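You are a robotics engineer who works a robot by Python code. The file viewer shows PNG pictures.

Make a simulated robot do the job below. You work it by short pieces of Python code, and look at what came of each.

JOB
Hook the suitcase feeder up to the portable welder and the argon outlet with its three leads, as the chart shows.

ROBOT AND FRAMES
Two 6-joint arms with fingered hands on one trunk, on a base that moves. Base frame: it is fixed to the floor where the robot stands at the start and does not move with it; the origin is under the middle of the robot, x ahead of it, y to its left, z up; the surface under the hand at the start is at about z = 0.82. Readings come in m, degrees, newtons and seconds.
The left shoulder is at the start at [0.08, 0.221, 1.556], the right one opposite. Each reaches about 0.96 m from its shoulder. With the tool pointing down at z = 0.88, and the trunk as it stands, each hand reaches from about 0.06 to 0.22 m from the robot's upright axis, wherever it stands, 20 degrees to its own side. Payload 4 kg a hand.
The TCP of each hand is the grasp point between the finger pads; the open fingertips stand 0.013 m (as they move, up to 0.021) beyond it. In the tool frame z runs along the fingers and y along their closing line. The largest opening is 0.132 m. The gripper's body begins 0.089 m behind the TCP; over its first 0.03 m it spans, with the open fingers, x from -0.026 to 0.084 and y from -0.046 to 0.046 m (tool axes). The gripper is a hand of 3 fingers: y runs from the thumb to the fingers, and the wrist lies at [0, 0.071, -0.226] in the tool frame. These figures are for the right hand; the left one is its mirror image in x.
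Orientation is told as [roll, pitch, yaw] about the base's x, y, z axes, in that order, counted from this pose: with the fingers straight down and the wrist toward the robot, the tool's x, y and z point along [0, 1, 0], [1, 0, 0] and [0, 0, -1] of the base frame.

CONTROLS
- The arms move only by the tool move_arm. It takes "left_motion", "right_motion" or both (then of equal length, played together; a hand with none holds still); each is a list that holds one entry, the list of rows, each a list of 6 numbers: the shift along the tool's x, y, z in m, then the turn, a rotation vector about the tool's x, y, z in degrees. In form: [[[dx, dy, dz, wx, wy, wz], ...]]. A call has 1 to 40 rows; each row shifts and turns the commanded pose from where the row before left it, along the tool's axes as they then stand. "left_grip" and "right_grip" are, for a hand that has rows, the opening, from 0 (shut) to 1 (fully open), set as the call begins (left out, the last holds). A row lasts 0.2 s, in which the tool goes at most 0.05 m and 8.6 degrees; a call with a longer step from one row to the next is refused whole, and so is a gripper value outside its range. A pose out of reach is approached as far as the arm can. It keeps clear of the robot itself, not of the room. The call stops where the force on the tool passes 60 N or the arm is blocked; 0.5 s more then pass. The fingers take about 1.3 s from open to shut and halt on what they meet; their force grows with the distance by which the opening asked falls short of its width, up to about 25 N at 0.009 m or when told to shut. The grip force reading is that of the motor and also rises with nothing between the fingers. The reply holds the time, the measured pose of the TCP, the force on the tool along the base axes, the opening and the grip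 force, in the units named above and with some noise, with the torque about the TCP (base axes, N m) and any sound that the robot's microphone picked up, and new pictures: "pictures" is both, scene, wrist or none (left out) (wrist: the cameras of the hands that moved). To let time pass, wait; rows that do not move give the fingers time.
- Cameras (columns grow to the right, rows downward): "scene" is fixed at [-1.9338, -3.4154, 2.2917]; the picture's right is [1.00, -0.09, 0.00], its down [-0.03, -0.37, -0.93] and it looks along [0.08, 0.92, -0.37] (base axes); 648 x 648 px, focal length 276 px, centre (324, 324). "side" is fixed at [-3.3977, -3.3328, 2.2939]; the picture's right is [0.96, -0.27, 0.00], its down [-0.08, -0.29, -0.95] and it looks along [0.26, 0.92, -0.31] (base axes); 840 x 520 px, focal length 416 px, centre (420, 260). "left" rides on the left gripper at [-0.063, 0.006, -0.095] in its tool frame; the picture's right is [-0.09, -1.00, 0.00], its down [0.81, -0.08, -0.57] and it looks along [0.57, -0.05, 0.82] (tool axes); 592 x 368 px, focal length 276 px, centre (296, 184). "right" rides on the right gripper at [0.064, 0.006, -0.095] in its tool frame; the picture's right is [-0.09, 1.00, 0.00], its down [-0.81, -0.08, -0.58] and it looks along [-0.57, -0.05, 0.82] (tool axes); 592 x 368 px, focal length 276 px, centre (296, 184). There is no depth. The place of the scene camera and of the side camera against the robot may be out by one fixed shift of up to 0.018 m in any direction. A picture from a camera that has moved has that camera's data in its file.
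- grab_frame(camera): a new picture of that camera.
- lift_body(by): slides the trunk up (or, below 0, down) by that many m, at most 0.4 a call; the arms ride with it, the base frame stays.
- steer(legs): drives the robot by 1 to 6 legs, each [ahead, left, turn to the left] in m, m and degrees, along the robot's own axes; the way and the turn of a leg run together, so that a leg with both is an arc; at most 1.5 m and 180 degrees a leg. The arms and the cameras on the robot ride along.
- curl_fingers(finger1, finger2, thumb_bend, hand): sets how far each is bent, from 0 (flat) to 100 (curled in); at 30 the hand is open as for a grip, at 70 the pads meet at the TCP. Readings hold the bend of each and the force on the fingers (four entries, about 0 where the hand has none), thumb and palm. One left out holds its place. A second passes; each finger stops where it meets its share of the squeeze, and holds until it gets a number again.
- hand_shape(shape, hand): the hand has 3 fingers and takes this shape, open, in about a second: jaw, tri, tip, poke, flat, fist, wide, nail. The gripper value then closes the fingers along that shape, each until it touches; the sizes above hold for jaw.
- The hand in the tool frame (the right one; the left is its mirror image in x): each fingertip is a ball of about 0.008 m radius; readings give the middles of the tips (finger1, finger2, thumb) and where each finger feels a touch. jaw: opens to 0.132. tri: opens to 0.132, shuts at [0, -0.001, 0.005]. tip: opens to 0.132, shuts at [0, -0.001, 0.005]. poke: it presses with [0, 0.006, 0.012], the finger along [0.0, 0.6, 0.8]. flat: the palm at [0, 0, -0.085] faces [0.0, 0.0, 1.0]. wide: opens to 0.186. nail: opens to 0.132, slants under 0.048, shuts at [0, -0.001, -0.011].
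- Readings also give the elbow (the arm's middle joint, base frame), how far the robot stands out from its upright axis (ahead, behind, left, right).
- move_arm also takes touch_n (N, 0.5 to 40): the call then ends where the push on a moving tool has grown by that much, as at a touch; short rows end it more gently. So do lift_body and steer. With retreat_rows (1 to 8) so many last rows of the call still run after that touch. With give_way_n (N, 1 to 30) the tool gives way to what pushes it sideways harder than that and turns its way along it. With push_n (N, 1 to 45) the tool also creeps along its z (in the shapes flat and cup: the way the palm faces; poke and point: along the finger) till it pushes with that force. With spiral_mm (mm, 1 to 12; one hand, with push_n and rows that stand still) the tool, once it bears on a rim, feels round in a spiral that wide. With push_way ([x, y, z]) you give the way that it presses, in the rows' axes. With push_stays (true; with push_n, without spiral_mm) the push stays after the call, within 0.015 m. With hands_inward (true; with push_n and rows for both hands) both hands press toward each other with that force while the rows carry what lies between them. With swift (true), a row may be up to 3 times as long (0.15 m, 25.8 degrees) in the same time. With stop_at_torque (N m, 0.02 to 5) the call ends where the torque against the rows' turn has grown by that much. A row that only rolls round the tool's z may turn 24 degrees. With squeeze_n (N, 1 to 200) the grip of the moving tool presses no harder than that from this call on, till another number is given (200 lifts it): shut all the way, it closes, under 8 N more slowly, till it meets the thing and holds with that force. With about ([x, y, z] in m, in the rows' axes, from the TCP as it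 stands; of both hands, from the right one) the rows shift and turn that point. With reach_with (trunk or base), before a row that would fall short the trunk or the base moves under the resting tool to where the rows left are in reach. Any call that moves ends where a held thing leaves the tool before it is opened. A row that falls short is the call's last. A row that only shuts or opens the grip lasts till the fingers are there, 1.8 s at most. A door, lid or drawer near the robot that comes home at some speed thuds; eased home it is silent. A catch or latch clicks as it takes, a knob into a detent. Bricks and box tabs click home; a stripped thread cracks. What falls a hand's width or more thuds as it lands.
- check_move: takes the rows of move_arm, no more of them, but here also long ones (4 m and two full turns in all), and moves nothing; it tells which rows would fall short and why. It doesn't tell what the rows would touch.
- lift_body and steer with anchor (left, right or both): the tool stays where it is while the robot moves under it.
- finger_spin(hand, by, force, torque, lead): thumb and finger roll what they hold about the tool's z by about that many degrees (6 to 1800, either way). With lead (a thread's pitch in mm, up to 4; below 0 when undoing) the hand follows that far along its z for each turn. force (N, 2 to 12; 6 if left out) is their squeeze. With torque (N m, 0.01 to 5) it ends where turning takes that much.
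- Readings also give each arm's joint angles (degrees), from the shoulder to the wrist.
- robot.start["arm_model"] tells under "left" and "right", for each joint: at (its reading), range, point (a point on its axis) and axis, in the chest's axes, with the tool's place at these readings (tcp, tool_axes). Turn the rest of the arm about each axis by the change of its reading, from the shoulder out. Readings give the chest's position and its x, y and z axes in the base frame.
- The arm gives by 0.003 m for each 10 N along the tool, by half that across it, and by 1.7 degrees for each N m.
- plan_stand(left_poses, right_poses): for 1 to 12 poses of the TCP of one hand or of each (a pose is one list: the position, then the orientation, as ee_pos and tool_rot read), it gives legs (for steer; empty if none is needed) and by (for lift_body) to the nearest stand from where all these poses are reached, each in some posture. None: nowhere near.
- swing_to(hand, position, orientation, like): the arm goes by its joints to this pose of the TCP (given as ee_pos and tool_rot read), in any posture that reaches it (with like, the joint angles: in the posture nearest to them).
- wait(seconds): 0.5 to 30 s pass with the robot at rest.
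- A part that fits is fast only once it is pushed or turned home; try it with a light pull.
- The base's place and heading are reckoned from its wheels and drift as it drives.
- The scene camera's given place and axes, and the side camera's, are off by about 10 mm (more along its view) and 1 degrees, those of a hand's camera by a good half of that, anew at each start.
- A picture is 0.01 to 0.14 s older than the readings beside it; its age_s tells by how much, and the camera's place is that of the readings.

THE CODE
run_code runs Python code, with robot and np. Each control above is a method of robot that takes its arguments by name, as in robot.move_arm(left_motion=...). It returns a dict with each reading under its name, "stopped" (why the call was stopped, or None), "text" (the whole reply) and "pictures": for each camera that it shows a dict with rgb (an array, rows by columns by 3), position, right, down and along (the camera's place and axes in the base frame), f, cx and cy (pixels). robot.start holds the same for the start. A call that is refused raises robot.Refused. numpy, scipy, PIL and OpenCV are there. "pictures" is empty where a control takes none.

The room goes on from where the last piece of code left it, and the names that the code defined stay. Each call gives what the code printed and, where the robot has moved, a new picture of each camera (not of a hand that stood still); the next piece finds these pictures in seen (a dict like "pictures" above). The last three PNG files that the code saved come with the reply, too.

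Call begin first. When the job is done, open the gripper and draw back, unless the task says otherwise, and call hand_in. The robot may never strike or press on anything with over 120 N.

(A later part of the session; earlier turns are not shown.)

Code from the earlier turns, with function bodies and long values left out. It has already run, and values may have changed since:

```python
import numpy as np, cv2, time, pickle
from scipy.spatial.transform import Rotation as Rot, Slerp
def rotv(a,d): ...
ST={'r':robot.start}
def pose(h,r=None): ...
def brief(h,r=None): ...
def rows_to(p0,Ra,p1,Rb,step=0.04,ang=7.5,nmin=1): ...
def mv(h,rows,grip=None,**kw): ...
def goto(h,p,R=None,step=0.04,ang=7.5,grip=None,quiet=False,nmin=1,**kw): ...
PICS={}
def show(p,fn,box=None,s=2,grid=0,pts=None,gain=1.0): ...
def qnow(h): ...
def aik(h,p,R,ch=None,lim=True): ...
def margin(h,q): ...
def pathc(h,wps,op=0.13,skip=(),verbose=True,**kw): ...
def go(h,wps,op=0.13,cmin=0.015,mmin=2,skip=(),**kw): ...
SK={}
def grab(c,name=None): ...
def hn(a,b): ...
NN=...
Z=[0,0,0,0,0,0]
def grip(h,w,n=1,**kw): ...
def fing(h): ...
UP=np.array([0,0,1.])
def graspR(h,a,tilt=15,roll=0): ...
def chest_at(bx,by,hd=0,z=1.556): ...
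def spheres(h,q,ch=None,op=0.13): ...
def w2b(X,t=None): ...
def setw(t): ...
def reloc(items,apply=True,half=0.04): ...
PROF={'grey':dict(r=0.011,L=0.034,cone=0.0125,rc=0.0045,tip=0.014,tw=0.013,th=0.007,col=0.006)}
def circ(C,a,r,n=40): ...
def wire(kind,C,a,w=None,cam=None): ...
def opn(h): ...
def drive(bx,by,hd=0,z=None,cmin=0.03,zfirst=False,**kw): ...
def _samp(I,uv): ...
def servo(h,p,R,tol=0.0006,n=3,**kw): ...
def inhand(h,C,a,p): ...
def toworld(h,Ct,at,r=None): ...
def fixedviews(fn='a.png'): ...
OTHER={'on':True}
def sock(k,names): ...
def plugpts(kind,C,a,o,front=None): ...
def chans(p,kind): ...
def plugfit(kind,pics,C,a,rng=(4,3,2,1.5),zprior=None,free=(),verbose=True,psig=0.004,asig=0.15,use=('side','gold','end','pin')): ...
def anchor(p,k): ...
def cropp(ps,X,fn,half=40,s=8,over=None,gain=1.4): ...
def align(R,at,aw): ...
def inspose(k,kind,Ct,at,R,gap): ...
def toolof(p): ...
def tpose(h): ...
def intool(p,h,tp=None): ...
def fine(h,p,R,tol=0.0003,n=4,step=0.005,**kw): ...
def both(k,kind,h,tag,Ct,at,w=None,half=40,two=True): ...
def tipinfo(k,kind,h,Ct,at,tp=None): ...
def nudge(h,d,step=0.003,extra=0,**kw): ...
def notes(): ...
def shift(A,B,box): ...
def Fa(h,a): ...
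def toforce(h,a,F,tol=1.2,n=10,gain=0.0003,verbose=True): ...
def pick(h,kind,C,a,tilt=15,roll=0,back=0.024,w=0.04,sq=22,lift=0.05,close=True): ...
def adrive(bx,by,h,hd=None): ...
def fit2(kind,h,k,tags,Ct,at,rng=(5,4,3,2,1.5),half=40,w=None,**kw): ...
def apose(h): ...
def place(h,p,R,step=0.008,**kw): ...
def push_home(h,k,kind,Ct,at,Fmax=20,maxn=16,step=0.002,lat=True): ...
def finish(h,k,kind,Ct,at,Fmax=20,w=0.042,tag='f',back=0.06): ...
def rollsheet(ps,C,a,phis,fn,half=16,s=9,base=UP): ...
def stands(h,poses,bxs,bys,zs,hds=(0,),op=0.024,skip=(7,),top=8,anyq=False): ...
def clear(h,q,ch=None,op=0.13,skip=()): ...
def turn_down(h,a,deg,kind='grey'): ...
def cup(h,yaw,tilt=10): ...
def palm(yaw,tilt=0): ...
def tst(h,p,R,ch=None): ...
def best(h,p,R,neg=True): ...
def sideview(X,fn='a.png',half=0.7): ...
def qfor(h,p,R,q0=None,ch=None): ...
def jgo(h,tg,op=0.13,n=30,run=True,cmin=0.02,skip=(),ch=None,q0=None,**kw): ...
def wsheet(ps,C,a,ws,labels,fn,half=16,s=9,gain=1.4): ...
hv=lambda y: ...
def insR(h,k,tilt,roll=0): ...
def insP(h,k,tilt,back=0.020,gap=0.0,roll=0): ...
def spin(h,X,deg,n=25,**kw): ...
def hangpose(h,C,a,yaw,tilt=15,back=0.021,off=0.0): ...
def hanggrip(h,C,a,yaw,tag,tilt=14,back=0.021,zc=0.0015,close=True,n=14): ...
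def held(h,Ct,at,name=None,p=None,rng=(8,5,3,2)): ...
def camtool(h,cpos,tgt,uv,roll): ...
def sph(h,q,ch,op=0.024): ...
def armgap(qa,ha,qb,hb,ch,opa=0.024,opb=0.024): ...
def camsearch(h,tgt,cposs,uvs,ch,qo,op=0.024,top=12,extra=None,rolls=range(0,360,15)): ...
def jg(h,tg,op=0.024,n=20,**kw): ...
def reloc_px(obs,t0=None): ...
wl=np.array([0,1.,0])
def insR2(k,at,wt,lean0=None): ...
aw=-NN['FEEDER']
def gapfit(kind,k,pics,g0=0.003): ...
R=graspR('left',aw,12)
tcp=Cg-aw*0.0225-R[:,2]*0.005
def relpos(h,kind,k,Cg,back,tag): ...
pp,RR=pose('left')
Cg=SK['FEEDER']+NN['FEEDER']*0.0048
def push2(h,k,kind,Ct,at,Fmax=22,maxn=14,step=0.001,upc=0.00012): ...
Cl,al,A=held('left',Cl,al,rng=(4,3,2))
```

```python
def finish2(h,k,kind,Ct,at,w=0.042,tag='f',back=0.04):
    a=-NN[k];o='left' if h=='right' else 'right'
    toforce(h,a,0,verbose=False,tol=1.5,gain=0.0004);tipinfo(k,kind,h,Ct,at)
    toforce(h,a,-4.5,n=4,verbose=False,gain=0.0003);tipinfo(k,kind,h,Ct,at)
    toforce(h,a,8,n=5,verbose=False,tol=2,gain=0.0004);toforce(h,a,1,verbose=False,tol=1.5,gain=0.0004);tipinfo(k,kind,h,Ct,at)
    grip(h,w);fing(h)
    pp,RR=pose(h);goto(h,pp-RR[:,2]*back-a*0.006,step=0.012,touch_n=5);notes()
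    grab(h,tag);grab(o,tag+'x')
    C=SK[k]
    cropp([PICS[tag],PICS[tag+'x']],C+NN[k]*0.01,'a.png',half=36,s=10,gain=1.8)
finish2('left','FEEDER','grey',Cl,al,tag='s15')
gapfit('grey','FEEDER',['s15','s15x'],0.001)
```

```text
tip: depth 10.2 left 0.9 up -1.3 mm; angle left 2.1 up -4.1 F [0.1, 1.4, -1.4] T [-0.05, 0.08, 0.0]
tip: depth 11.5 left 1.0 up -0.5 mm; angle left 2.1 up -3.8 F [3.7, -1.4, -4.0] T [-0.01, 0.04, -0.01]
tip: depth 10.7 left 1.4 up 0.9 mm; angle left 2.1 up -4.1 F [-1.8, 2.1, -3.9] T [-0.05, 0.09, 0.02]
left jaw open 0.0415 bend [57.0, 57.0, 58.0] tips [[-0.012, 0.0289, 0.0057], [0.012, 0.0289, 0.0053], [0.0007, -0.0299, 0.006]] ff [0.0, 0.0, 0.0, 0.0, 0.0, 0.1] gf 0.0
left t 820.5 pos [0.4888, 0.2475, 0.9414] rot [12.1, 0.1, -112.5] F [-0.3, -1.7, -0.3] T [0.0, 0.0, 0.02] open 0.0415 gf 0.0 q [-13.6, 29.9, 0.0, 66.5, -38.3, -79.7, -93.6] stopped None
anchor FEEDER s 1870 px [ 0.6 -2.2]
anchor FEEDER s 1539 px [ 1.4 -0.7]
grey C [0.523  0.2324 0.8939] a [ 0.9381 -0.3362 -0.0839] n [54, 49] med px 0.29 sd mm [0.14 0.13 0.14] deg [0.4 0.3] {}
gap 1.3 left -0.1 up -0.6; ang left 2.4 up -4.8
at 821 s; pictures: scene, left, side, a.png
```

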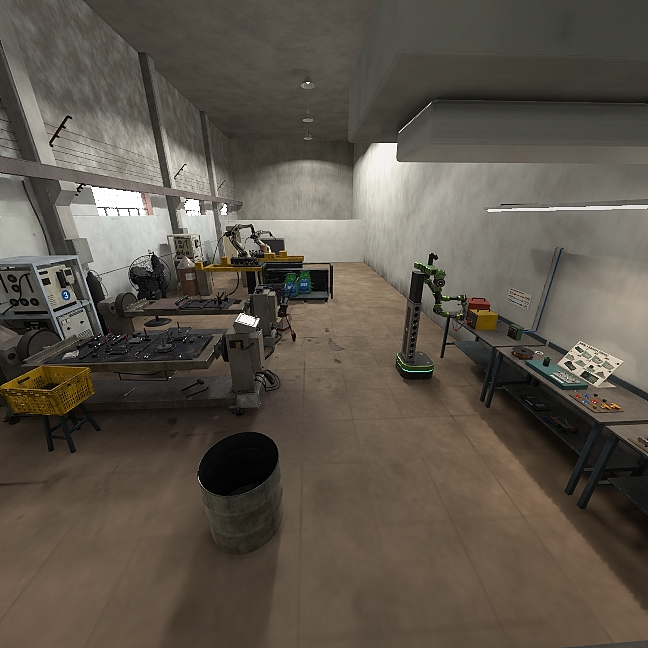

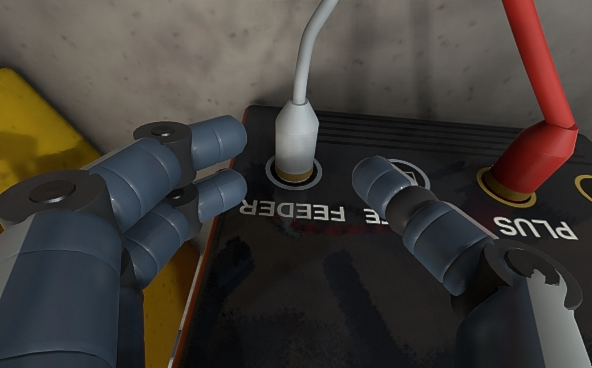

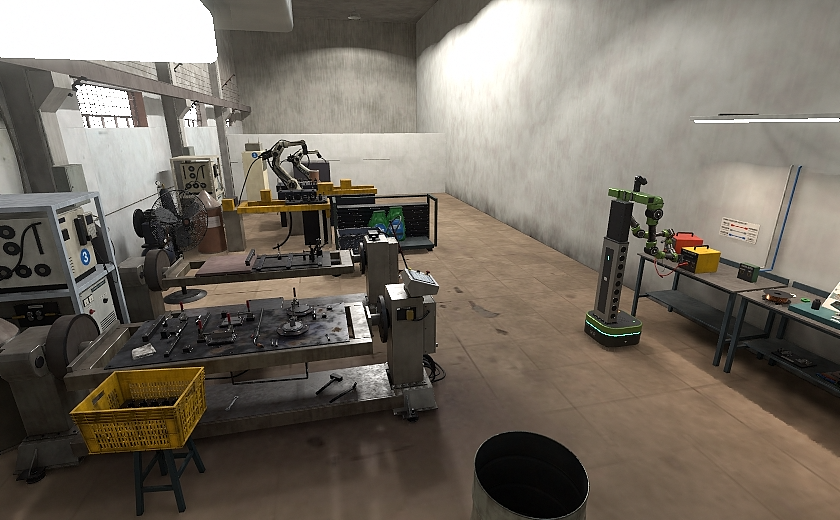

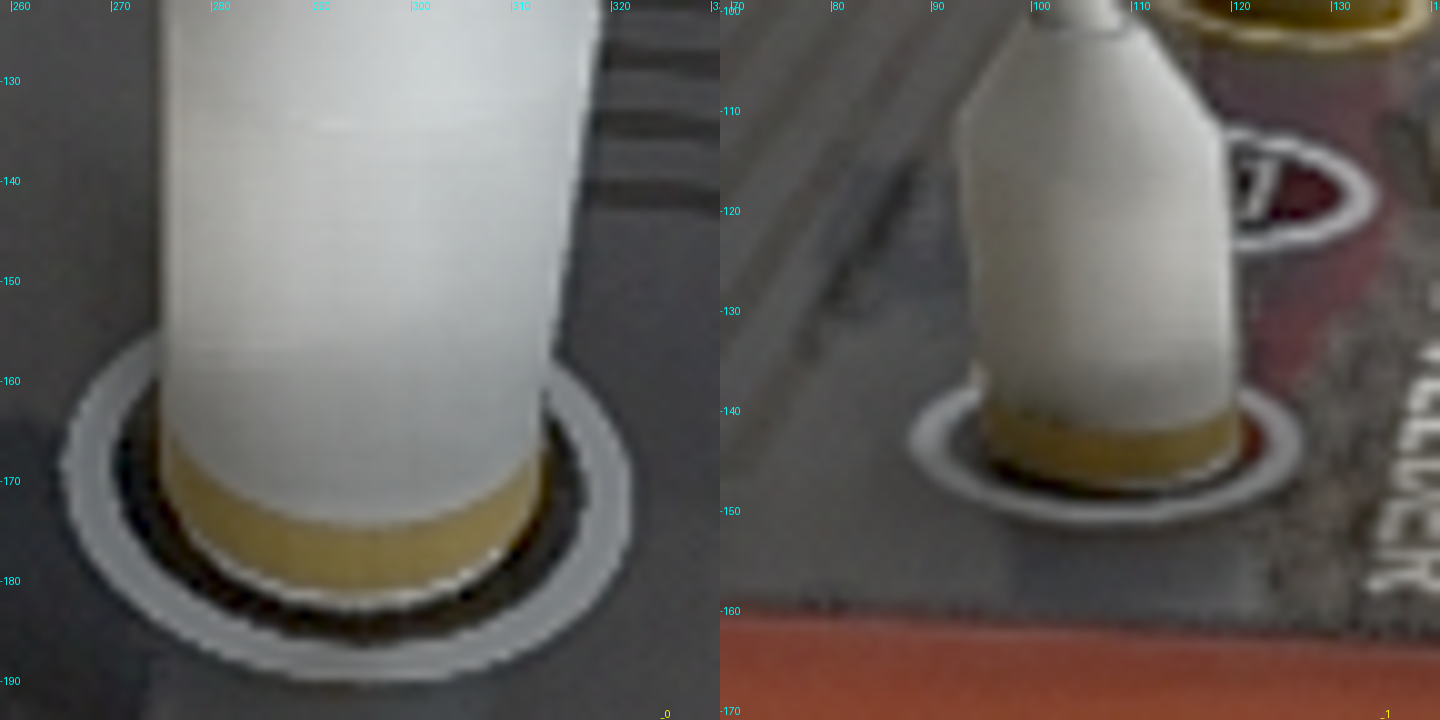

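```python
def regrip(h,kind,k,C,a,tilt=12,back=0.0225,tag='rg',w=0.042,zc=0.0035,roll=0):
    R=graspR(h,-NN[k],tilt,roll);tcp=C-a*back-R[:,2]*0.005
    m,cl=pathc(h,[(tcp,R)],w,skip=(7,),verbose=False)
    if m<2 or cl<0.003: raise RuntimeError('regrip refused %s %s'%(m,cl))
    place(h,tcp,R,step=0.006,touch_n=4)
    for it in range(3):
        p=grab(h,tag);pp,RR=toolof(p);Cc,ac=plugfit(kind,[p],C,a,rng=(6,4,3,2),verbose=False)
        e=RR.T@(Cc-ac*back-pp)-[0.0005*(1 if h=='right' else -1),0,zc];print('off',e)
        if np.abs(e).max()<0.001 or it==2: break
        nudge(h,RR@np.clip(e,-0.004,0.004)*0.9,step=0.002,extra=3,touch_n=4)
    r=PROF[kind]['r']
    grip(h,2*r+0.007);grip(h,0.0,squeeze_n=8);grip(h,0.0,squeeze_n=25,n=4);fing(h);print(ST['r'][h+'_contact_force'],ST['r'][h+'_ft_torque'])
    return RR.T@(Cc-pp),RR.T@ac
C,a=gapfit('grey','FEEDER',['s15','s15x'],0.001)
Cl,al=regrip('left','grey','FEEDER',C,a)
def straighten(h,k,Ct,a,frac=1.0,n=4):
    pp,RR=pose(h);X=pp+RR@Ct+a*0.004;M=align(np.eye(3),a,-NN[k]);M=Rot.from_rotvec(Rot.from_matrix(M).as_rotvec()*frac).as_matrix()
    r=mv(h,rows_to(pp,RR,X+M@(pp-X),M@RR,0.001,1.0,n)+[Z]*3);notes();print(r[h+'_contact_force'],r[h+'_ft_torque'],r['stopped'])
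straighten('left','FEEDER',Cl,a,0.5);straighten('left','FEEDER',Cl,a,0.4);fing('left')
```

```text
anchor FEEDER s 1870 px [ 0.6 -2.2]
anchor FEEDER s 1539 px [ 1.4 -0.7]
grey C [0.523  0.2324 0.8939] a [ 0.9381 -0.3362 -0.0839] n [54, 49] med px 0.29 sd mm [0.14 0.13 0.14] deg [0.4 0.3] {}
gap 1.3 left -0.1 up -0.6; ang left 2.4 up -4.8
off [-0.003  -0.0013  0.0007]
off [0.0011 0.0001 0.001 ]
off [-0.0007  0.0003 -0.001 ]
left jaw open 0.019 bend [65.0, 65.0, 65.0] tips [[-0.0117, 0.0156, 0.0048], [0.0115, 0.0165, 0.0044], [-0.0001, -0.0154, 0.0032]] ff [11.0, 11.0, 0.1, 0.1, 23.6, 0.0] gf 24.5
    left_touch [[-0.01, 0.0116, 0.004], [0.0109, 0.0106, 0.005], [0.0, -0.0114, 0.0019]]
[-0.4, 2.4, -0.2] [-0.12, -0.02, 0.01]
[-3.3, 2.0, 0.2] [-0.02, 0.08, 0.01] None
[1.5, 2.0, -0.1] [0.0, 0.01, 0.04] None
left jaw open 0.019 bend [65.0, 65.0, 65.0] tips [[-0.0117, 0.0156, 0.0048], [0.0115, 0.0165, 0.0044], [-0.0001, -0.0154, 0.0032]] ff [11.2, 10.7, 0.1, 0.1, 24.6, 0.1] gf 24.7
    left_touch [[-0.0096, 0.0118, 0.0031], [0.0111, 0.0104, 0.005], [0.0009, -0.0099, 0.0026]]
at 832 s; pictures: scene, left, side
```

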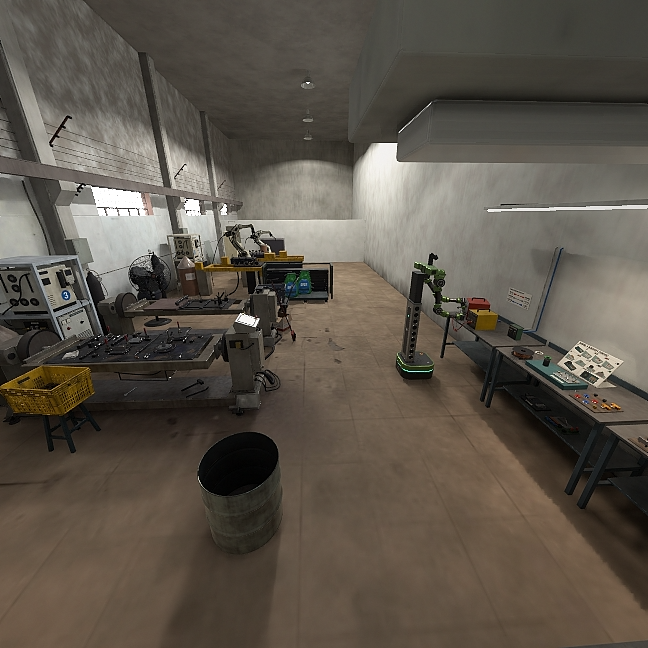

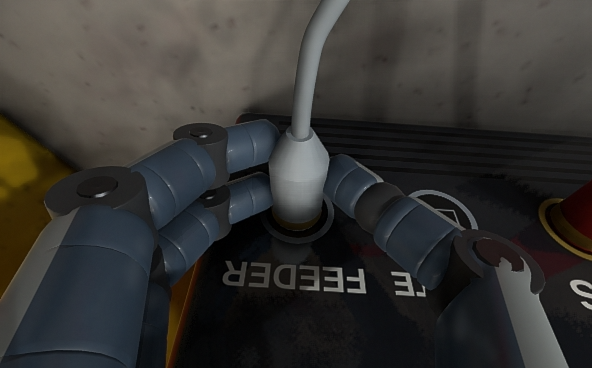

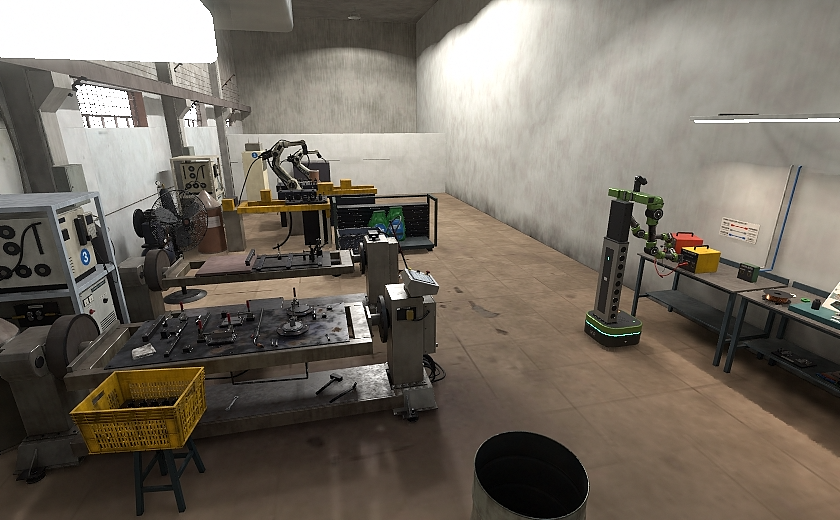

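```python
print(push2('left','FEEDER','grey',Cl,al,Fmax=15.5,maxn=9,step=0.0015,upc=0.00005))
toforce('left',aw,1.5,verbose=False,tol=1.5,gain=0.0004)
grip('left',0.042);pp,RR=pose('left');goto('left',pp-RR[:,2]*0.04-aw*0.006,step=0.012,touch_n=5);notes()
grab('left','s16');grab('right','s16x')
cropp([PICS['s16'],PICS['s16x']],SK['FEEDER']+NN['FEEDER']*0.01,'a.png',half=36,s=10,gain=1.8)
gapfit('grey','FEEDER',['s16','s16x'],0.001)
sideview([0.35,0.1,0.85],'b.png',0.45)
```

```text
tip: depth 10.6 left 1.1 up 0.4 mm; angle left 0.7 up 0.4 F [-1.5, 2.8, 0.0] T [-0.01, -0.02, 0.08]
     Fa 2.4 touch z [0.0035, 0.0055, 0.0021] gf 25.0 [11.7, 11.2]
tip: depth 10.8 left 1.1 up 0.1 mm; angle left 0.7 up 0.3 F [-4.4, 3.3, -0.2] T [0.04, 0.03, 0.07]
     Fa 5.3 touch z [0.0031, 0.0049, 0.0021] gf 24.7 [12.1, 12.0]
tip: depth 10.2 left 0.9 up -1.2 mm; angle left 0.5 up 0.1 F [-9.5, 2.6, 0.7] T [0.06, 0.0, -0.03]
     Fa 9.8 touch z [0.0029, 0.0048, 0.0023] gf 25.4 [12.3, 12.7]
tip: depth 10.5 left 0.9 up -1.6 mm; angle left 0.5 up 0.0 F [-12.1, 5.2, 0.4] T [-0.03, 0.01, 0.01]
     Fa 13.2 touch z [0.0037, 0.0055, 0.0016] gf 25.0 [12.4, 13.0]
tip: depth 11.2 left 1.2 up -2.1 mm; angle left 0.6 up -0.0 F [-13.9, 5.2, 0.4] T [-0.02, 0.03, -0.05]
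     Fa 14.8 touch z [0.0024, 0.0048, 0.0021] gf 24.7 [12.1, 13.6]
tip: depth 11.4 left 1.4 up -2.3 mm; angle left 0.6 up -0.1 F [-16.3, 7.3, 1.6] T [0.01, 0.02, 0.0]
     Fa 17.8 touch z [0.0018, 0.0045, 0.0015] gf 25.8 [11.7, 13.5]
max
left t 848.0 pos [0.4879, 0.2513, 0.9356] rot [16.2, -0.2, -113.8] F [-0.5, -0.3, 0.0] T [0.01, 0.02, 0.01] open 0.0416 gf 0.2 q [-12.9, 26.3, 0.0, 70.6, -37.1, -75.5, -93.1] stopped None
anchor FEEDER s 1631 px [2.6 0.9]
anchor FEEDER s 1297 px [ 1.4 -0.6]
grey C [0.5232 0.2322 0.8938] a [ 0.9271 -0.3709 -0.0544] n [58, 50] med px 0.25 sd mm [0.16 0.13 0.16] deg [0.3 0.4] {}
gap 1.1 left -0.1 up -0.6; ang left 0.3 up -3.1
at 848 s; pictures: scene, left, side, a.png, b.png
```

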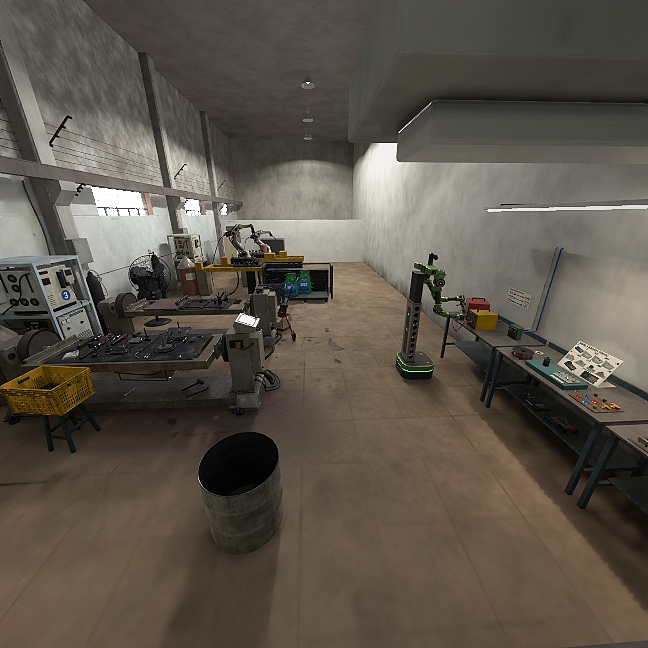

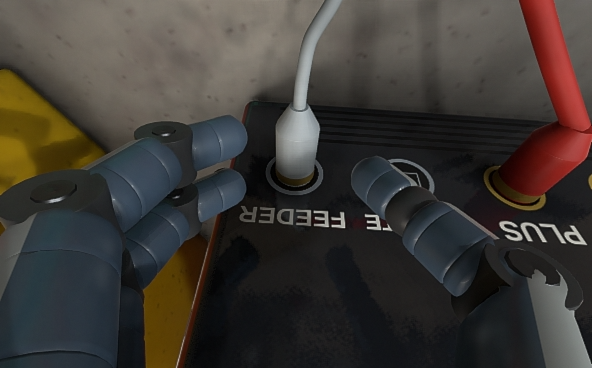

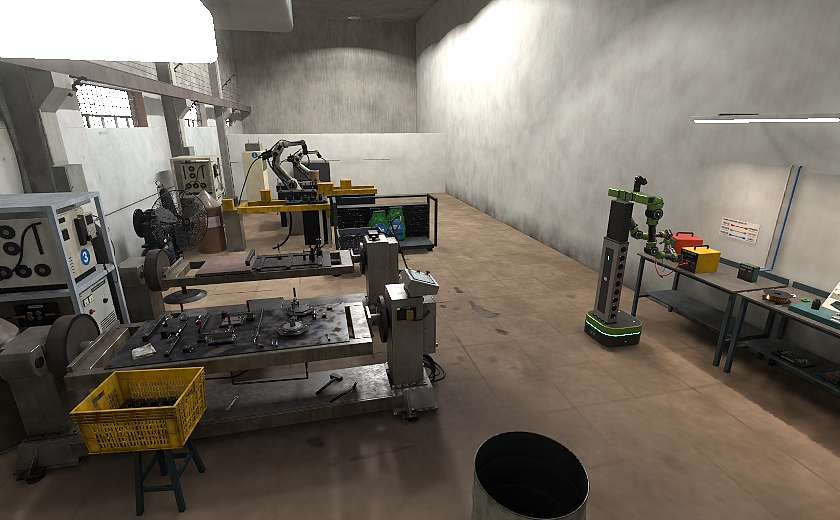

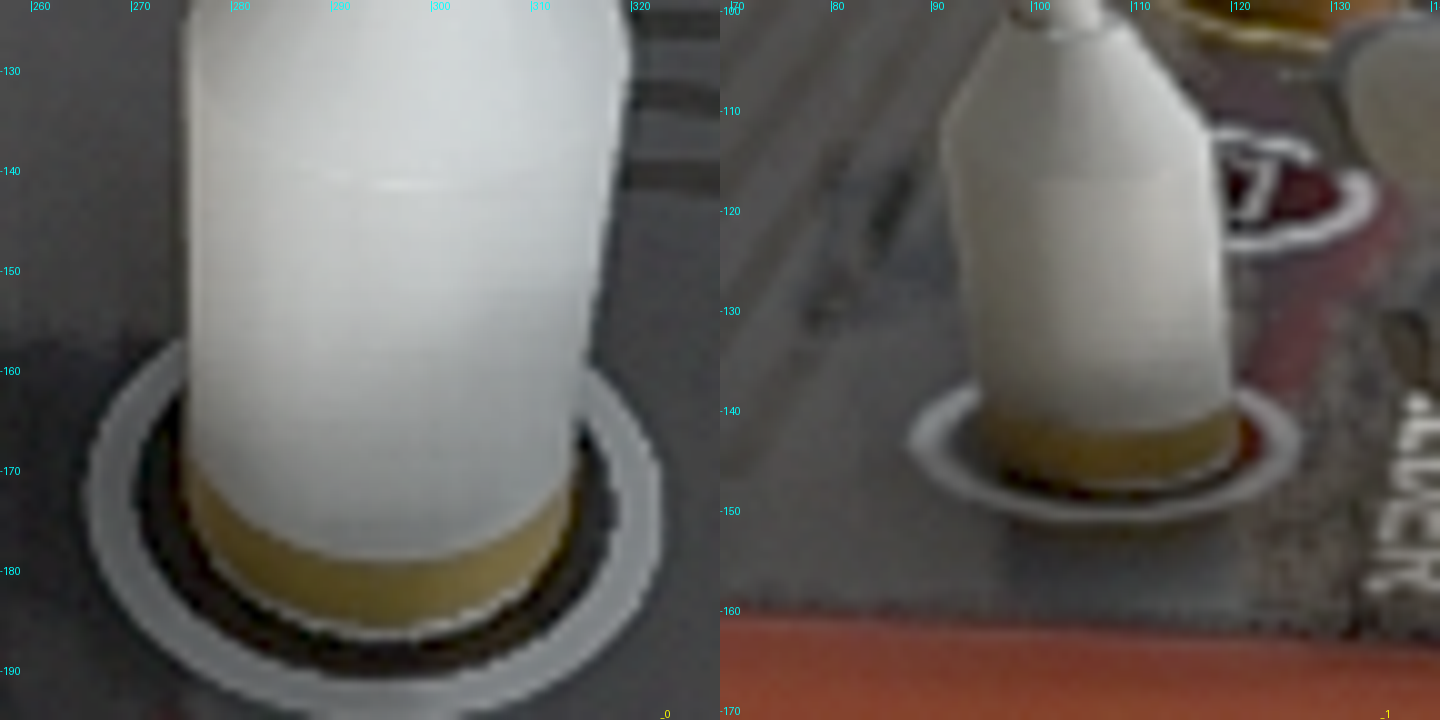

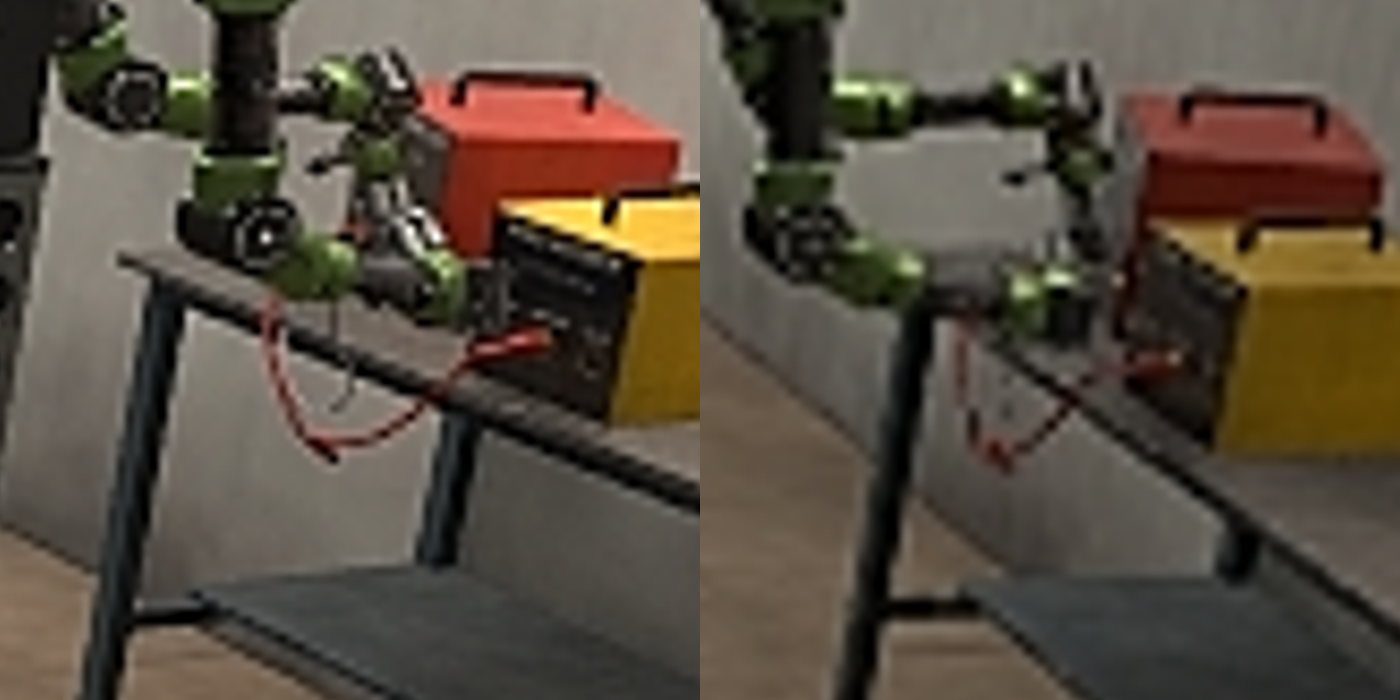

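```python
Cr,ar,A=held('right',[-0.019,0,0.006],[-0.99,0,0.1],'t0')
ws=[rotv(ar,d)@np.array([0,0,1.]) for d in(-30,-15,0,15,30)]
wsheet([A],Cr,ar,[None]+ws,['-',-30,-15,0,15,30],'a.png',half=24,s=6)
OTHER['on']=False
X=np.array([0.22,0.10,1.0]);out=[]
for bx in(-0.5,-0.45,-0.4,-0.35,-0.3):
  for by in(0,0.1,0.2):
    for z in(1.3,1.4,1.5,1.57):
        ch=chest_at(bx,by,0,z)
        def rng_(h,p,ys,t):
            ok=[y for y in ys if any(q[5]<-15 and margin(h,q)>8 and q[4]>0 for q in aik(h,p,cup(h,y,t),ch))];return (ok[0],ok[-1]) if ok else None
        r_=rng_('right',X,range(-20,110,5),8);l_=rng_('left',X+[0,0,0.065],range(-110,20,5),8)
        if r_ and l_: out.append((r_[1]-l_[0]+r_[1]-r_[0],bx,by,z,r_,l_))
OTHER['on']=True
for o in sorted(out)[::-1][:15]: print(o)
```

```text
grey C [-0.0191  0.0005 -0.0017] a [-0.9957  0.0358 -0.0855] n [40] med px 0.26 sd mm [0.48 0.16 0.58] deg [0.5 1.4] {}
(200, -0.3, 0.1, 1.57, (5, 70), (-65, -5))
(200, -0.35, 0.2, 1.57, (-10, 55), (-80, -15))
(200, -0.45, 0.2, 1.4, (-15, 55), (-75, 0))
(200, -0.45, 0.1, 1.4, (-5, 65), (-65, 10))
(200, -0.5, 0.2, 1.3, (-20, 55), (-70, 5))
(200, -0.5, 0.1, 1.4, (-5, 65), (-65, 10))
(200, -0.5, 0.1, 1.3, (-10, 65), (-60, 10))
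(200, -0.5, 0, 1.3, (-5, 70), (-55, 15))
(195, -0.3, 0.2, 1.57, (-5, 55), (-80, -15))
(195, -0.35, 0.1, 1.57, (0, 65), (-65, -5))
(195, -0.35, 0, 1.5, (15, 80), (-50, 5))
(195, -0.35, 0, 1.3, (5, 75), (-50, 15))
(195, -0.4, 0.1, 1.5, (0, 65), (-65, 0))
(195, -0.4, 0.1, 1.4, (-5, 65), (-60, 5))
(195, -0.4, 0, 1.4, (5, 75), (-50, 15))
at 848 s; pictures: a.png
```

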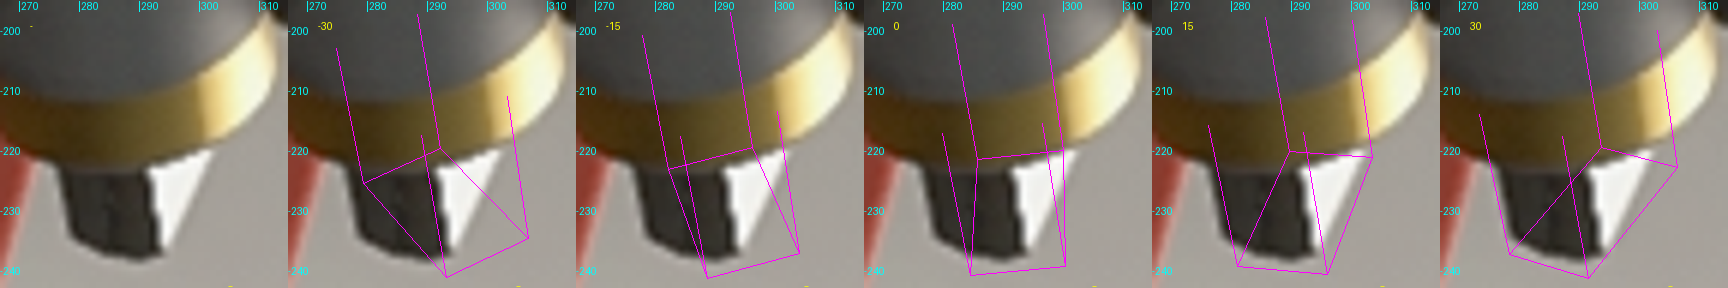

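```python
print(np.round(spheres('right',qnow('right'),None,0.024)[-16:,3:],3).tolist())
pp,RR=pose('right');print(np.round((spheres('right',qnow('right'),None,0.024)[-16:,:3]-pp)@RR,3).tolist())
def hq(h,p,R,ch):
    S=[q for q in aik(h,p,R,ch) if q[5]<-10 and q[4]>0];return S[0] if S else None
def handgap(qa,qb,ch,opa,opb):
    A=spheres('right',qa,ch,opa);B=spheres('left',qb,ch,opb)
    D=np.linalg.norm(A[:,None,:3]-B[None,:,:3],axis=-1)-A[:,None,3]-B[None,:,3];i,j=np.unravel_index(D.argmin(),D.shape);return round(D.min(),3),int(i),int(j)
for (bx,by,z) in((-0.45,0.2,1.4),(-0.35,0.2,1.55),(-0.45,0.15,1.42)):
  ch=chest_at(bx,by,0,z)
  for yl in(-65,-72,-80):
    for hgt in(0.06,0.075):
        ql=hq('left',X+[0,0,hgt],cup('left',yl,10),ch)
        if ql is None: continue
        s=[]
        for yr,t in((-15,-5),(-5,-5),(5,-5),(55,13),(62,13)):
            qr=hq('right',X,cup('right',yr,t),ch);s.append((yr,None if qr is None else (round(margin('right',qr)),handgap(qr,ql,ch,0.024,0.035)[0].item())))
        print((bx,by,z),yl,hgt,'mL',round(margin('left',ql)),s)
```

```text
[[0.055, 1.0], [0.055, 1.0], [0.055, 1.0], [0.065, 2.0], [0.05, 3.0], [0.045, 3.0], [0.028, 4.0], [0.028, 4.0], [0.025, 5.0], [0.025, 5.0], [0.008, 7.0], [0.013, 6.0], [0.008, 7.0], [0.013, 6.0], [0.008, 7.0], [0.013, 6.0]]
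[[0.085, 0.151, -0.241], [0.044, 0.113, -0.233], [0.002, 0.074, -0.225], [0.002, 0.074, -0.225], [0.002, 0.049, -0.189], [0.002, 0.019, -0.149], [0.002, 0.024, -0.109], [0.002, -0.016, -0.109], [0.066, 0.024, -0.104], [0.066, -0.016, -0.104], [0.014, 0.024, 0.006], [0.014, 0.055, -0.039], [-0.01, 0.024, 0.006], [-0.01, 0.055, -0.039], [0.002, -0.016, 0.006], [0.002, -0.047, -0.039]]
(-0.45, 0.2, 1.4) -65 0.06 mL 18 [(-15, None), (-5, (56, 0.01)), (5, (57, 0.011)), (55, (8, 0.023)), (62, (2, 0.022))]
(-0.45, 0.2, 1.4) -65 0.075 mL 18 [(-15, None), (-5, (56, 0.016)), (5, (57, 0.016)), (55, (8, 0.032)), (62, (2, 0.033))]
(-0.45, 0.2, 1.4) -72 0.06 mL 11 [(-15, None), (-5, (56, 0.01)), (5, (57, 0.014)), (55, (8, 0.022)), (62, (2, 0.022))]
(-0.45, 0.2, 1.4) -72 0.075 mL 11 [(-15, None), (-5, (56, 0.016)), (5, (57, 0.019)), (55, (8, 0.033)), (62, (2, 0.034))]
(-0.45, 0.2, 1.4) -80 0.06 mL 4 [(-15, None), (-5, (56, 0.013)), (5, (57, 0.019)), (55, (8, 0.021)), (62, (2, 0.021))]
(-0.45, 0.2, 1.4) -80 0.075 mL 3 [(-15, None), (-5, (56, 0.018)), (5, (57, 0.024)), (55, (8, 0.035)), (62, (2, 0.036))]
(-0.35, 0.2, 1.55) -65 0.06 mL 22 [(-15, None), (-5, (19, 0.01)), (5, (40, 0.011)), (55, (10, 0.023)), (62, (5, 0.022))]
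(-0.35, 0.2, 1.55) -65 0.075 mL 22 [(-15, None), (-5, (19, 0.016)), (5, (40, 0.016)), (55, (10, 0.032)), (62, (5, 0.033))]
(-0.35, 0.2, 1.55) -72 0.06 mL 15 [(-15, None), (-5, (19, 0.01)), (5, (40, 0.014)), (55, (10, 0.022)), (62, (5, 0.022))]
(-0.35, 0.2, 1.55) -72 0.075 mL 15 [(-15, None), (-5, (19, 0.016)), (5, (40, 0.019)), (55, (10, 0.033)), (62, (5, 0.034))]
(-0.35, 0.2, 1.55) -80 0.06 mL 8 [(-15, None), (-5, (19, 0.013)), (5, (40, 0.019)), (55, (10, 0.022)), (62, (5, 0.021))]
(-0.35, 0.2, 1.55) -80 0.075 mL 7 [(-15, None), (-5, (19, 0.018)), (5, (40, 0.024)), (55, (10, 0.035)), (62, (5, 0.036))]
(-0.45, 0.15, 1.42) -65 0.06 mL 13 [(-15, None), (-5, (48, 0.01)), (5, (60, 0.011)), (55, (14, 0.023)), (62, (7, 0.022))]
(-0.45, 0.15, 1.42) -65 0.075 mL 13 [(-15, None), (-5, (48, 0.016)), (5, (60, 0.016)), (55, (14, 0.032)), (62, (7, 0.033))]
(-0.45, 0.15, 1.42) -72 0.06 mL 7 [(-15, None), (-5, (48, 0.01)), (5, (60, 0.014)), (55, (14, 0.022)), (62, (7, 0.022))]
(-0.45, 0.15, 1.42) -72 0.075 mL 6 [(-15, None), (-5, (48, 0.016)), (5, (60, 0.019)), (55, (14, 0.033)), (62, (7, 0.034))]
(-0.45, 0.15, 1.42) -80 0.06 mL 0 [(-15, None), (-5, (48, 0.013)), (5, (60, 0.019)), (55, (14, 0.021)), (62, (7, 0.021))]
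(-0.45, 0.15, 1.42) -80 0.075 mL -1 [(-15, None), (-5, (48, 0.018)), (5, (60, 0.024)), (55, (14, 0.035)), (62, (7, 0.036))]
at 848 s; pictures: none, as the robot has not moved
```

```python
pp,RR=pose('left')
go('left',[(pp-RR[:,2]*0.06-aw*0.02,RR),(np.array([0.40,0.34,1.03]),RR)],op=0.042,step=0.025,cmin=0.01);notes()
drive(-0.33,0.24,0.8,z=1.42);notes();brief('right')
X=np.array([0.19,0.25,0.99])
jgo('right',[([0.22,0.20,0.99],cup('right',25,-5))],0.024,n=30,run=False)
sideview([0.35,0.1,0.85],'b.png',0.45)
```

```text
seg 0 end q [ -12.   22.    0.   86.  -35.  -85. -101.] margin 30 maxjump 6
seg 1 end q [  -4.   15.    0.  104.  -32.  -89. -113.] margin 26 maxjump 6
margin 26 clear (0.035, 'red', 'tip')
left t 849.2 pos [0.451, 0.2669, 0.9931] rot [16.4, -0.2, -114.0] F [-0.4, -0.2, -0.4] T [0.03, -0.02, 0.03] open 0.0416 gf 0.1 q [-11.9, 21.1, 0.0, 88.4, -35.4, -85.0, -101.4] stopped None
left t 850.6 pos [0.4014, 0.3354, 1.0285] rot [16.4, -0.2, -114.0] F [0.5, -0.2, -0.3] T [0.0, 0.02, -0.01] open 0.0416 gf 0.0 q [-4.4, 14.3, 0.0, 104.5, -31.8, -89.0, -112.3] stopped None
drive clear (0.068, 'yel', 'knuckle', 'right')
base [-0.325, 0.2362, 0.4] None
lift None [-0.3227, 0.2377, 1.4214]
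right t 854.3 pos [0.2268, 0.2063, 0.9511] rot [-132.1, -62.2, -160.4] F [-0.5, -0.2, -0.6] T [-0.01, 0.02, 0.0] open 0.0197 gf 22.0 q [4.6, 0.4, 0.0, 78.6, 74.0, -58.9, -113.0] stopped None
right end q [ -4 -12   0  96  98 -61 -13] margin 51 clear (0.082, 'column', 'upper') step 0.006 ang 6.9
    [0.22 0.2  0.95] x [-0.84  0.41 -0.35] z [0.31 0.9  0.31]
    [0.23 0.2  0.96] x [-0.85  0.45 -0.28] z [0.35 0.87 0.34]
    [0.23 0.2  0.98] x [-0.85  0.53  0.02] z [0.48 0.76 0.43]
    [0.24 0.19 1.  ] x [-0.7   0.47  0.54] z [0.71 0.56 0.43]
    [0.23 0.19 1.  ] x [-0.38  0.21  0.9 ] z [0.86 0.43 0.27]
    [0.22 0.2  0.99] x [-0.14  0.01  0.99] z [0.9  0.42 0.13]
    [0.22 0.2  0.99] x [-0.08 -0.04  1.  ] z [0.9  0.42 0.09]
at 854 s; pictures: scene, right, left, side, b.png
```

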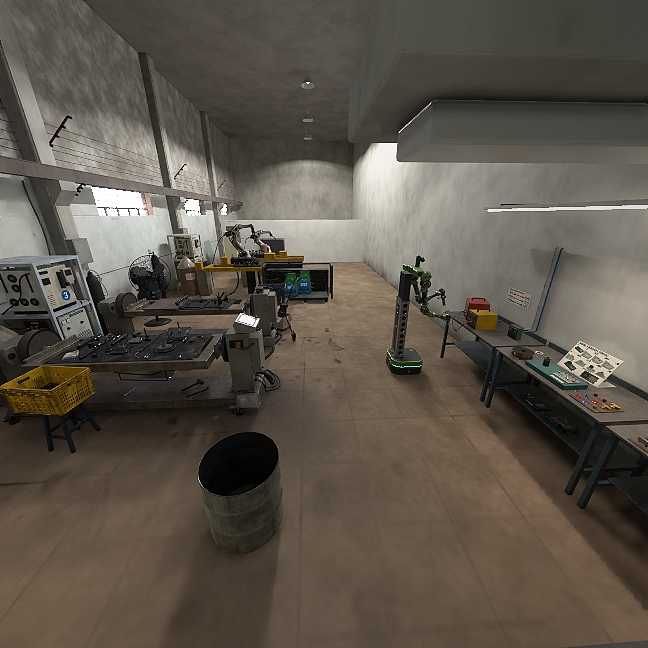

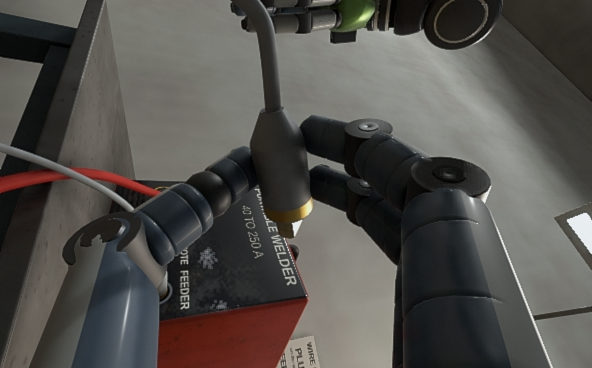

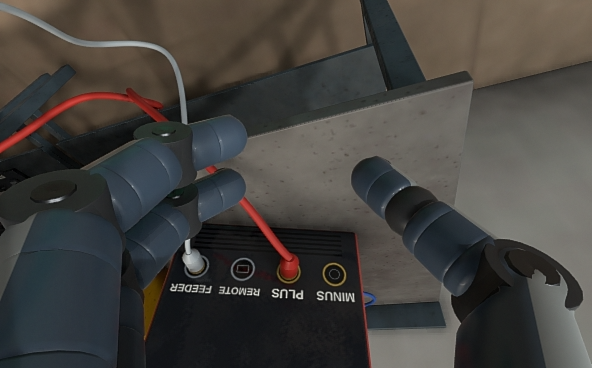

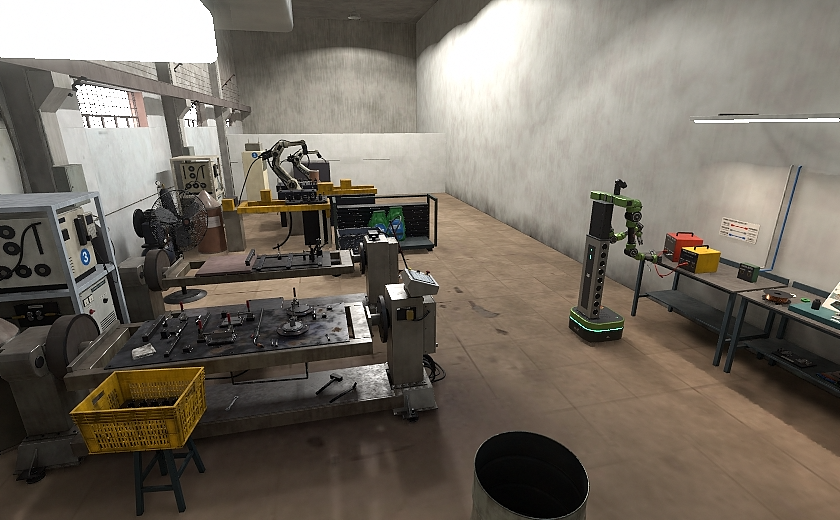

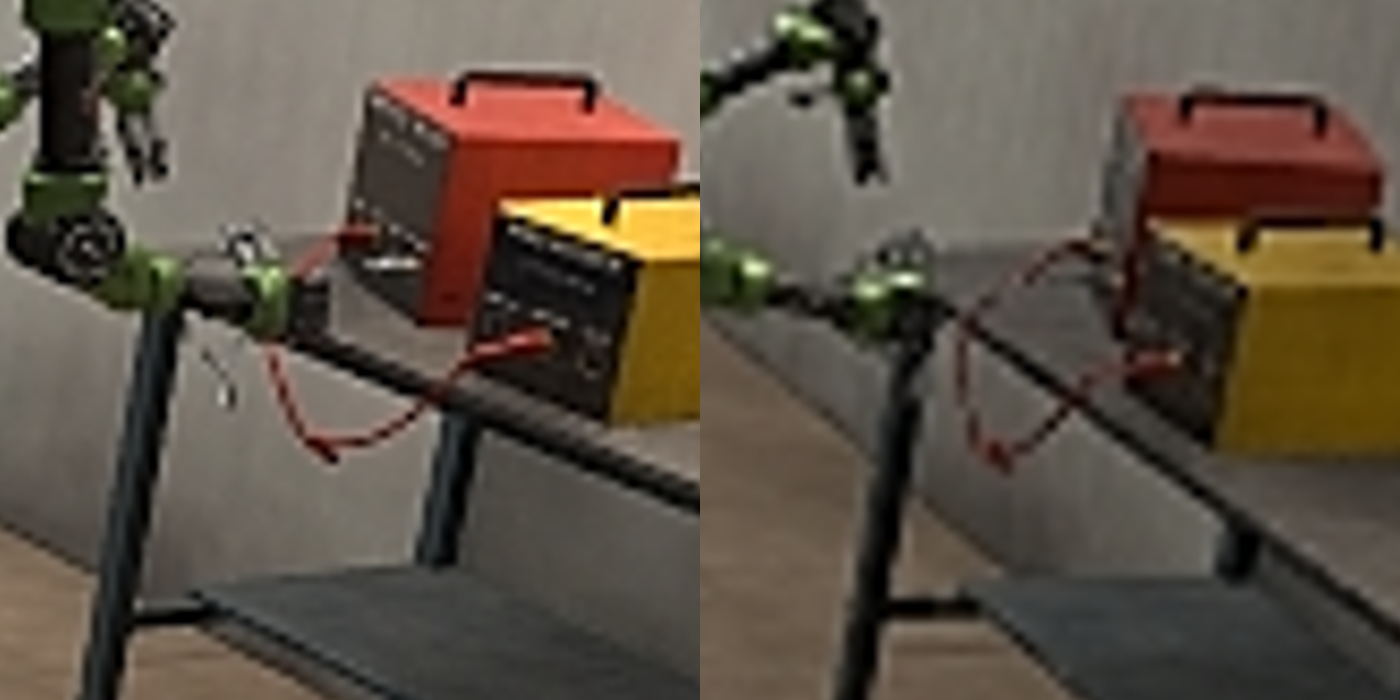

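```python
jg('right',[([0.24,0.20,0.99],cup('right',25,-5))],n=30)
drive(-0.40,0.29,0.5);notes()
jg('right',[([0.19,0.25,0.99],cup('right',5,-5))],n=14)
adrive(-0.48,0.30,'right')
jg('right',[([0.19,0.25,0.99],cup('right',-3,-5))],n=8)
fing('right');brief('left')
pl=X+[0,0,0.05]-hv(-62)*0.13
jgo('left',[(pl,cup('left',-62,12))],0.042,n=40,run=False)
p=grab('right','t1');show(p,'a.png')
sideview([0.3,0.2,0.95],'b.png',0.45)
```

```text
right end q [ -4  -9   0  93  98 -61 -12] margin 54 clear (0.084, 'redloop', 'knuckle') step 0.006 ang 6.9
right t 860.7 pos [0.2402, 0.1998, 0.9897] rot [94.8, -0.1, -65.0] F [0.6, 0.3, 1.0] T [-0.05, -0.02, -0.03] open 0.0197 gf 21.5 q [-3.5, -9.7, 0.0, 93.8, 97.4, -62.0, -12.0] stopped None
drive clear (9,)
base [-0.4042, 0.2923, 0.2] None
right end q [-16 -10   0  94 109 -30 -23] margin 53 clear (0.089, 'column', 'upper') step 0.004 ang 2.7
right t 866.1 pos [0.1898, 0.2516, 0.9899] rot [95.3, 0.1, -84.8] F [-0.7, -0.3, -0.7] T [-0.03, 0.03, 0.01] open 0.0198 gf 21.6 q [-16.6, -10.5, 0.0, 94.1, 109.8, -30.1, -23.8] stopped None
base [-0.4772, 0.2951, 0.6] None
right t 868.4 pos [0.1915, 0.2503, 0.9889] rot [94.8, 0.1, -85.0] F [0.2, -0.1, -0.3] T [0.0, 0.01, 0.0] open 0.0198 gf 21.6 q [-12.1, 0.3, 0.0, 83.4, 106.4, -34.2, -20.2] stopped None
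right end q [-17   0   0  83 117 -22 -31] margin 47 clear (0.103, 'column', 'upper') step 0.001 ang 1.8
right t 870.2 pos [0.1895, 0.2493, 0.9917] rot [95.2, 0.2, -92.8] F [0.9, -0.7, -0.6] T [-0.03, 0.01, 0.0] open 0.0198 gf 21.9 q [-17.0, -0.2, 0.0, 83.9, 117.2, -22.6, -30.9] stopped None
right jaw open 0.0198 bend [66.0, 66.0, 64.0] tips [[0.0118, 0.0152, 0.0047], [-0.0123, 0.0164, 0.0041], [0.0004, -0.0155, 0.0026]] ff [9.7, 9.9, 0.1, 0.0, 19.2, 0.0] gf 21.9
    right_touch [[0.0111, 0.0095, 0.0037], [-0.0118, 0.0112, 0.0034], [0.0002, -0.0113, 0.0017]]
left t 870.2 pos [0.1384, 0.5258, 0.9796] rot [16.3, -0.2, -114.3] F [0.5, -0.7, 0.0] T [-0.04, -0.01, -0.03] open 0.0416 gf 0.1 q [-4.4, 14.4, 0.0, 104.3, -31.8, -88.9, -112.2] stopped None
left end q [   8   17    0   81   83 -112   13] margin 3 clear (0.023, 'other knuckle', 'tip') step 0.012 ang 8.2
    [0.14 0.52 0.98] x [ 0.87 -0.39  0.28] z [ 0.26 -0.12 -0.96]
    [0.14 0.51 0.98] x [ 0.89 -0.33  0.32] z [ 0.27 -0.2  -0.94]
    [0.15 0.46 0.96] x [ 0.92 -0.05  0.38] z [ 0.32 -0.47 -0.83]
    [0.15 0.39 0.98] x [0.89 0.45 0.07] z [ 0.42 -0.74 -0.52]
    [0.15 0.37 1.  ] x [ 0.56  0.57 -0.6 ] z [ 0.52 -0.81 -0.29]
    [0.14 0.36 1.03] x [ 0.14  0.34 -0.93] z [ 0.51 -0.83 -0.23]
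    [0.13 0.36 1.04] x [-0.06  0.21 -0.98] z [ 0.47 -0.86 -0.21]
at 870 s; pictures: scene, right, left, side, a.png, b.png
```

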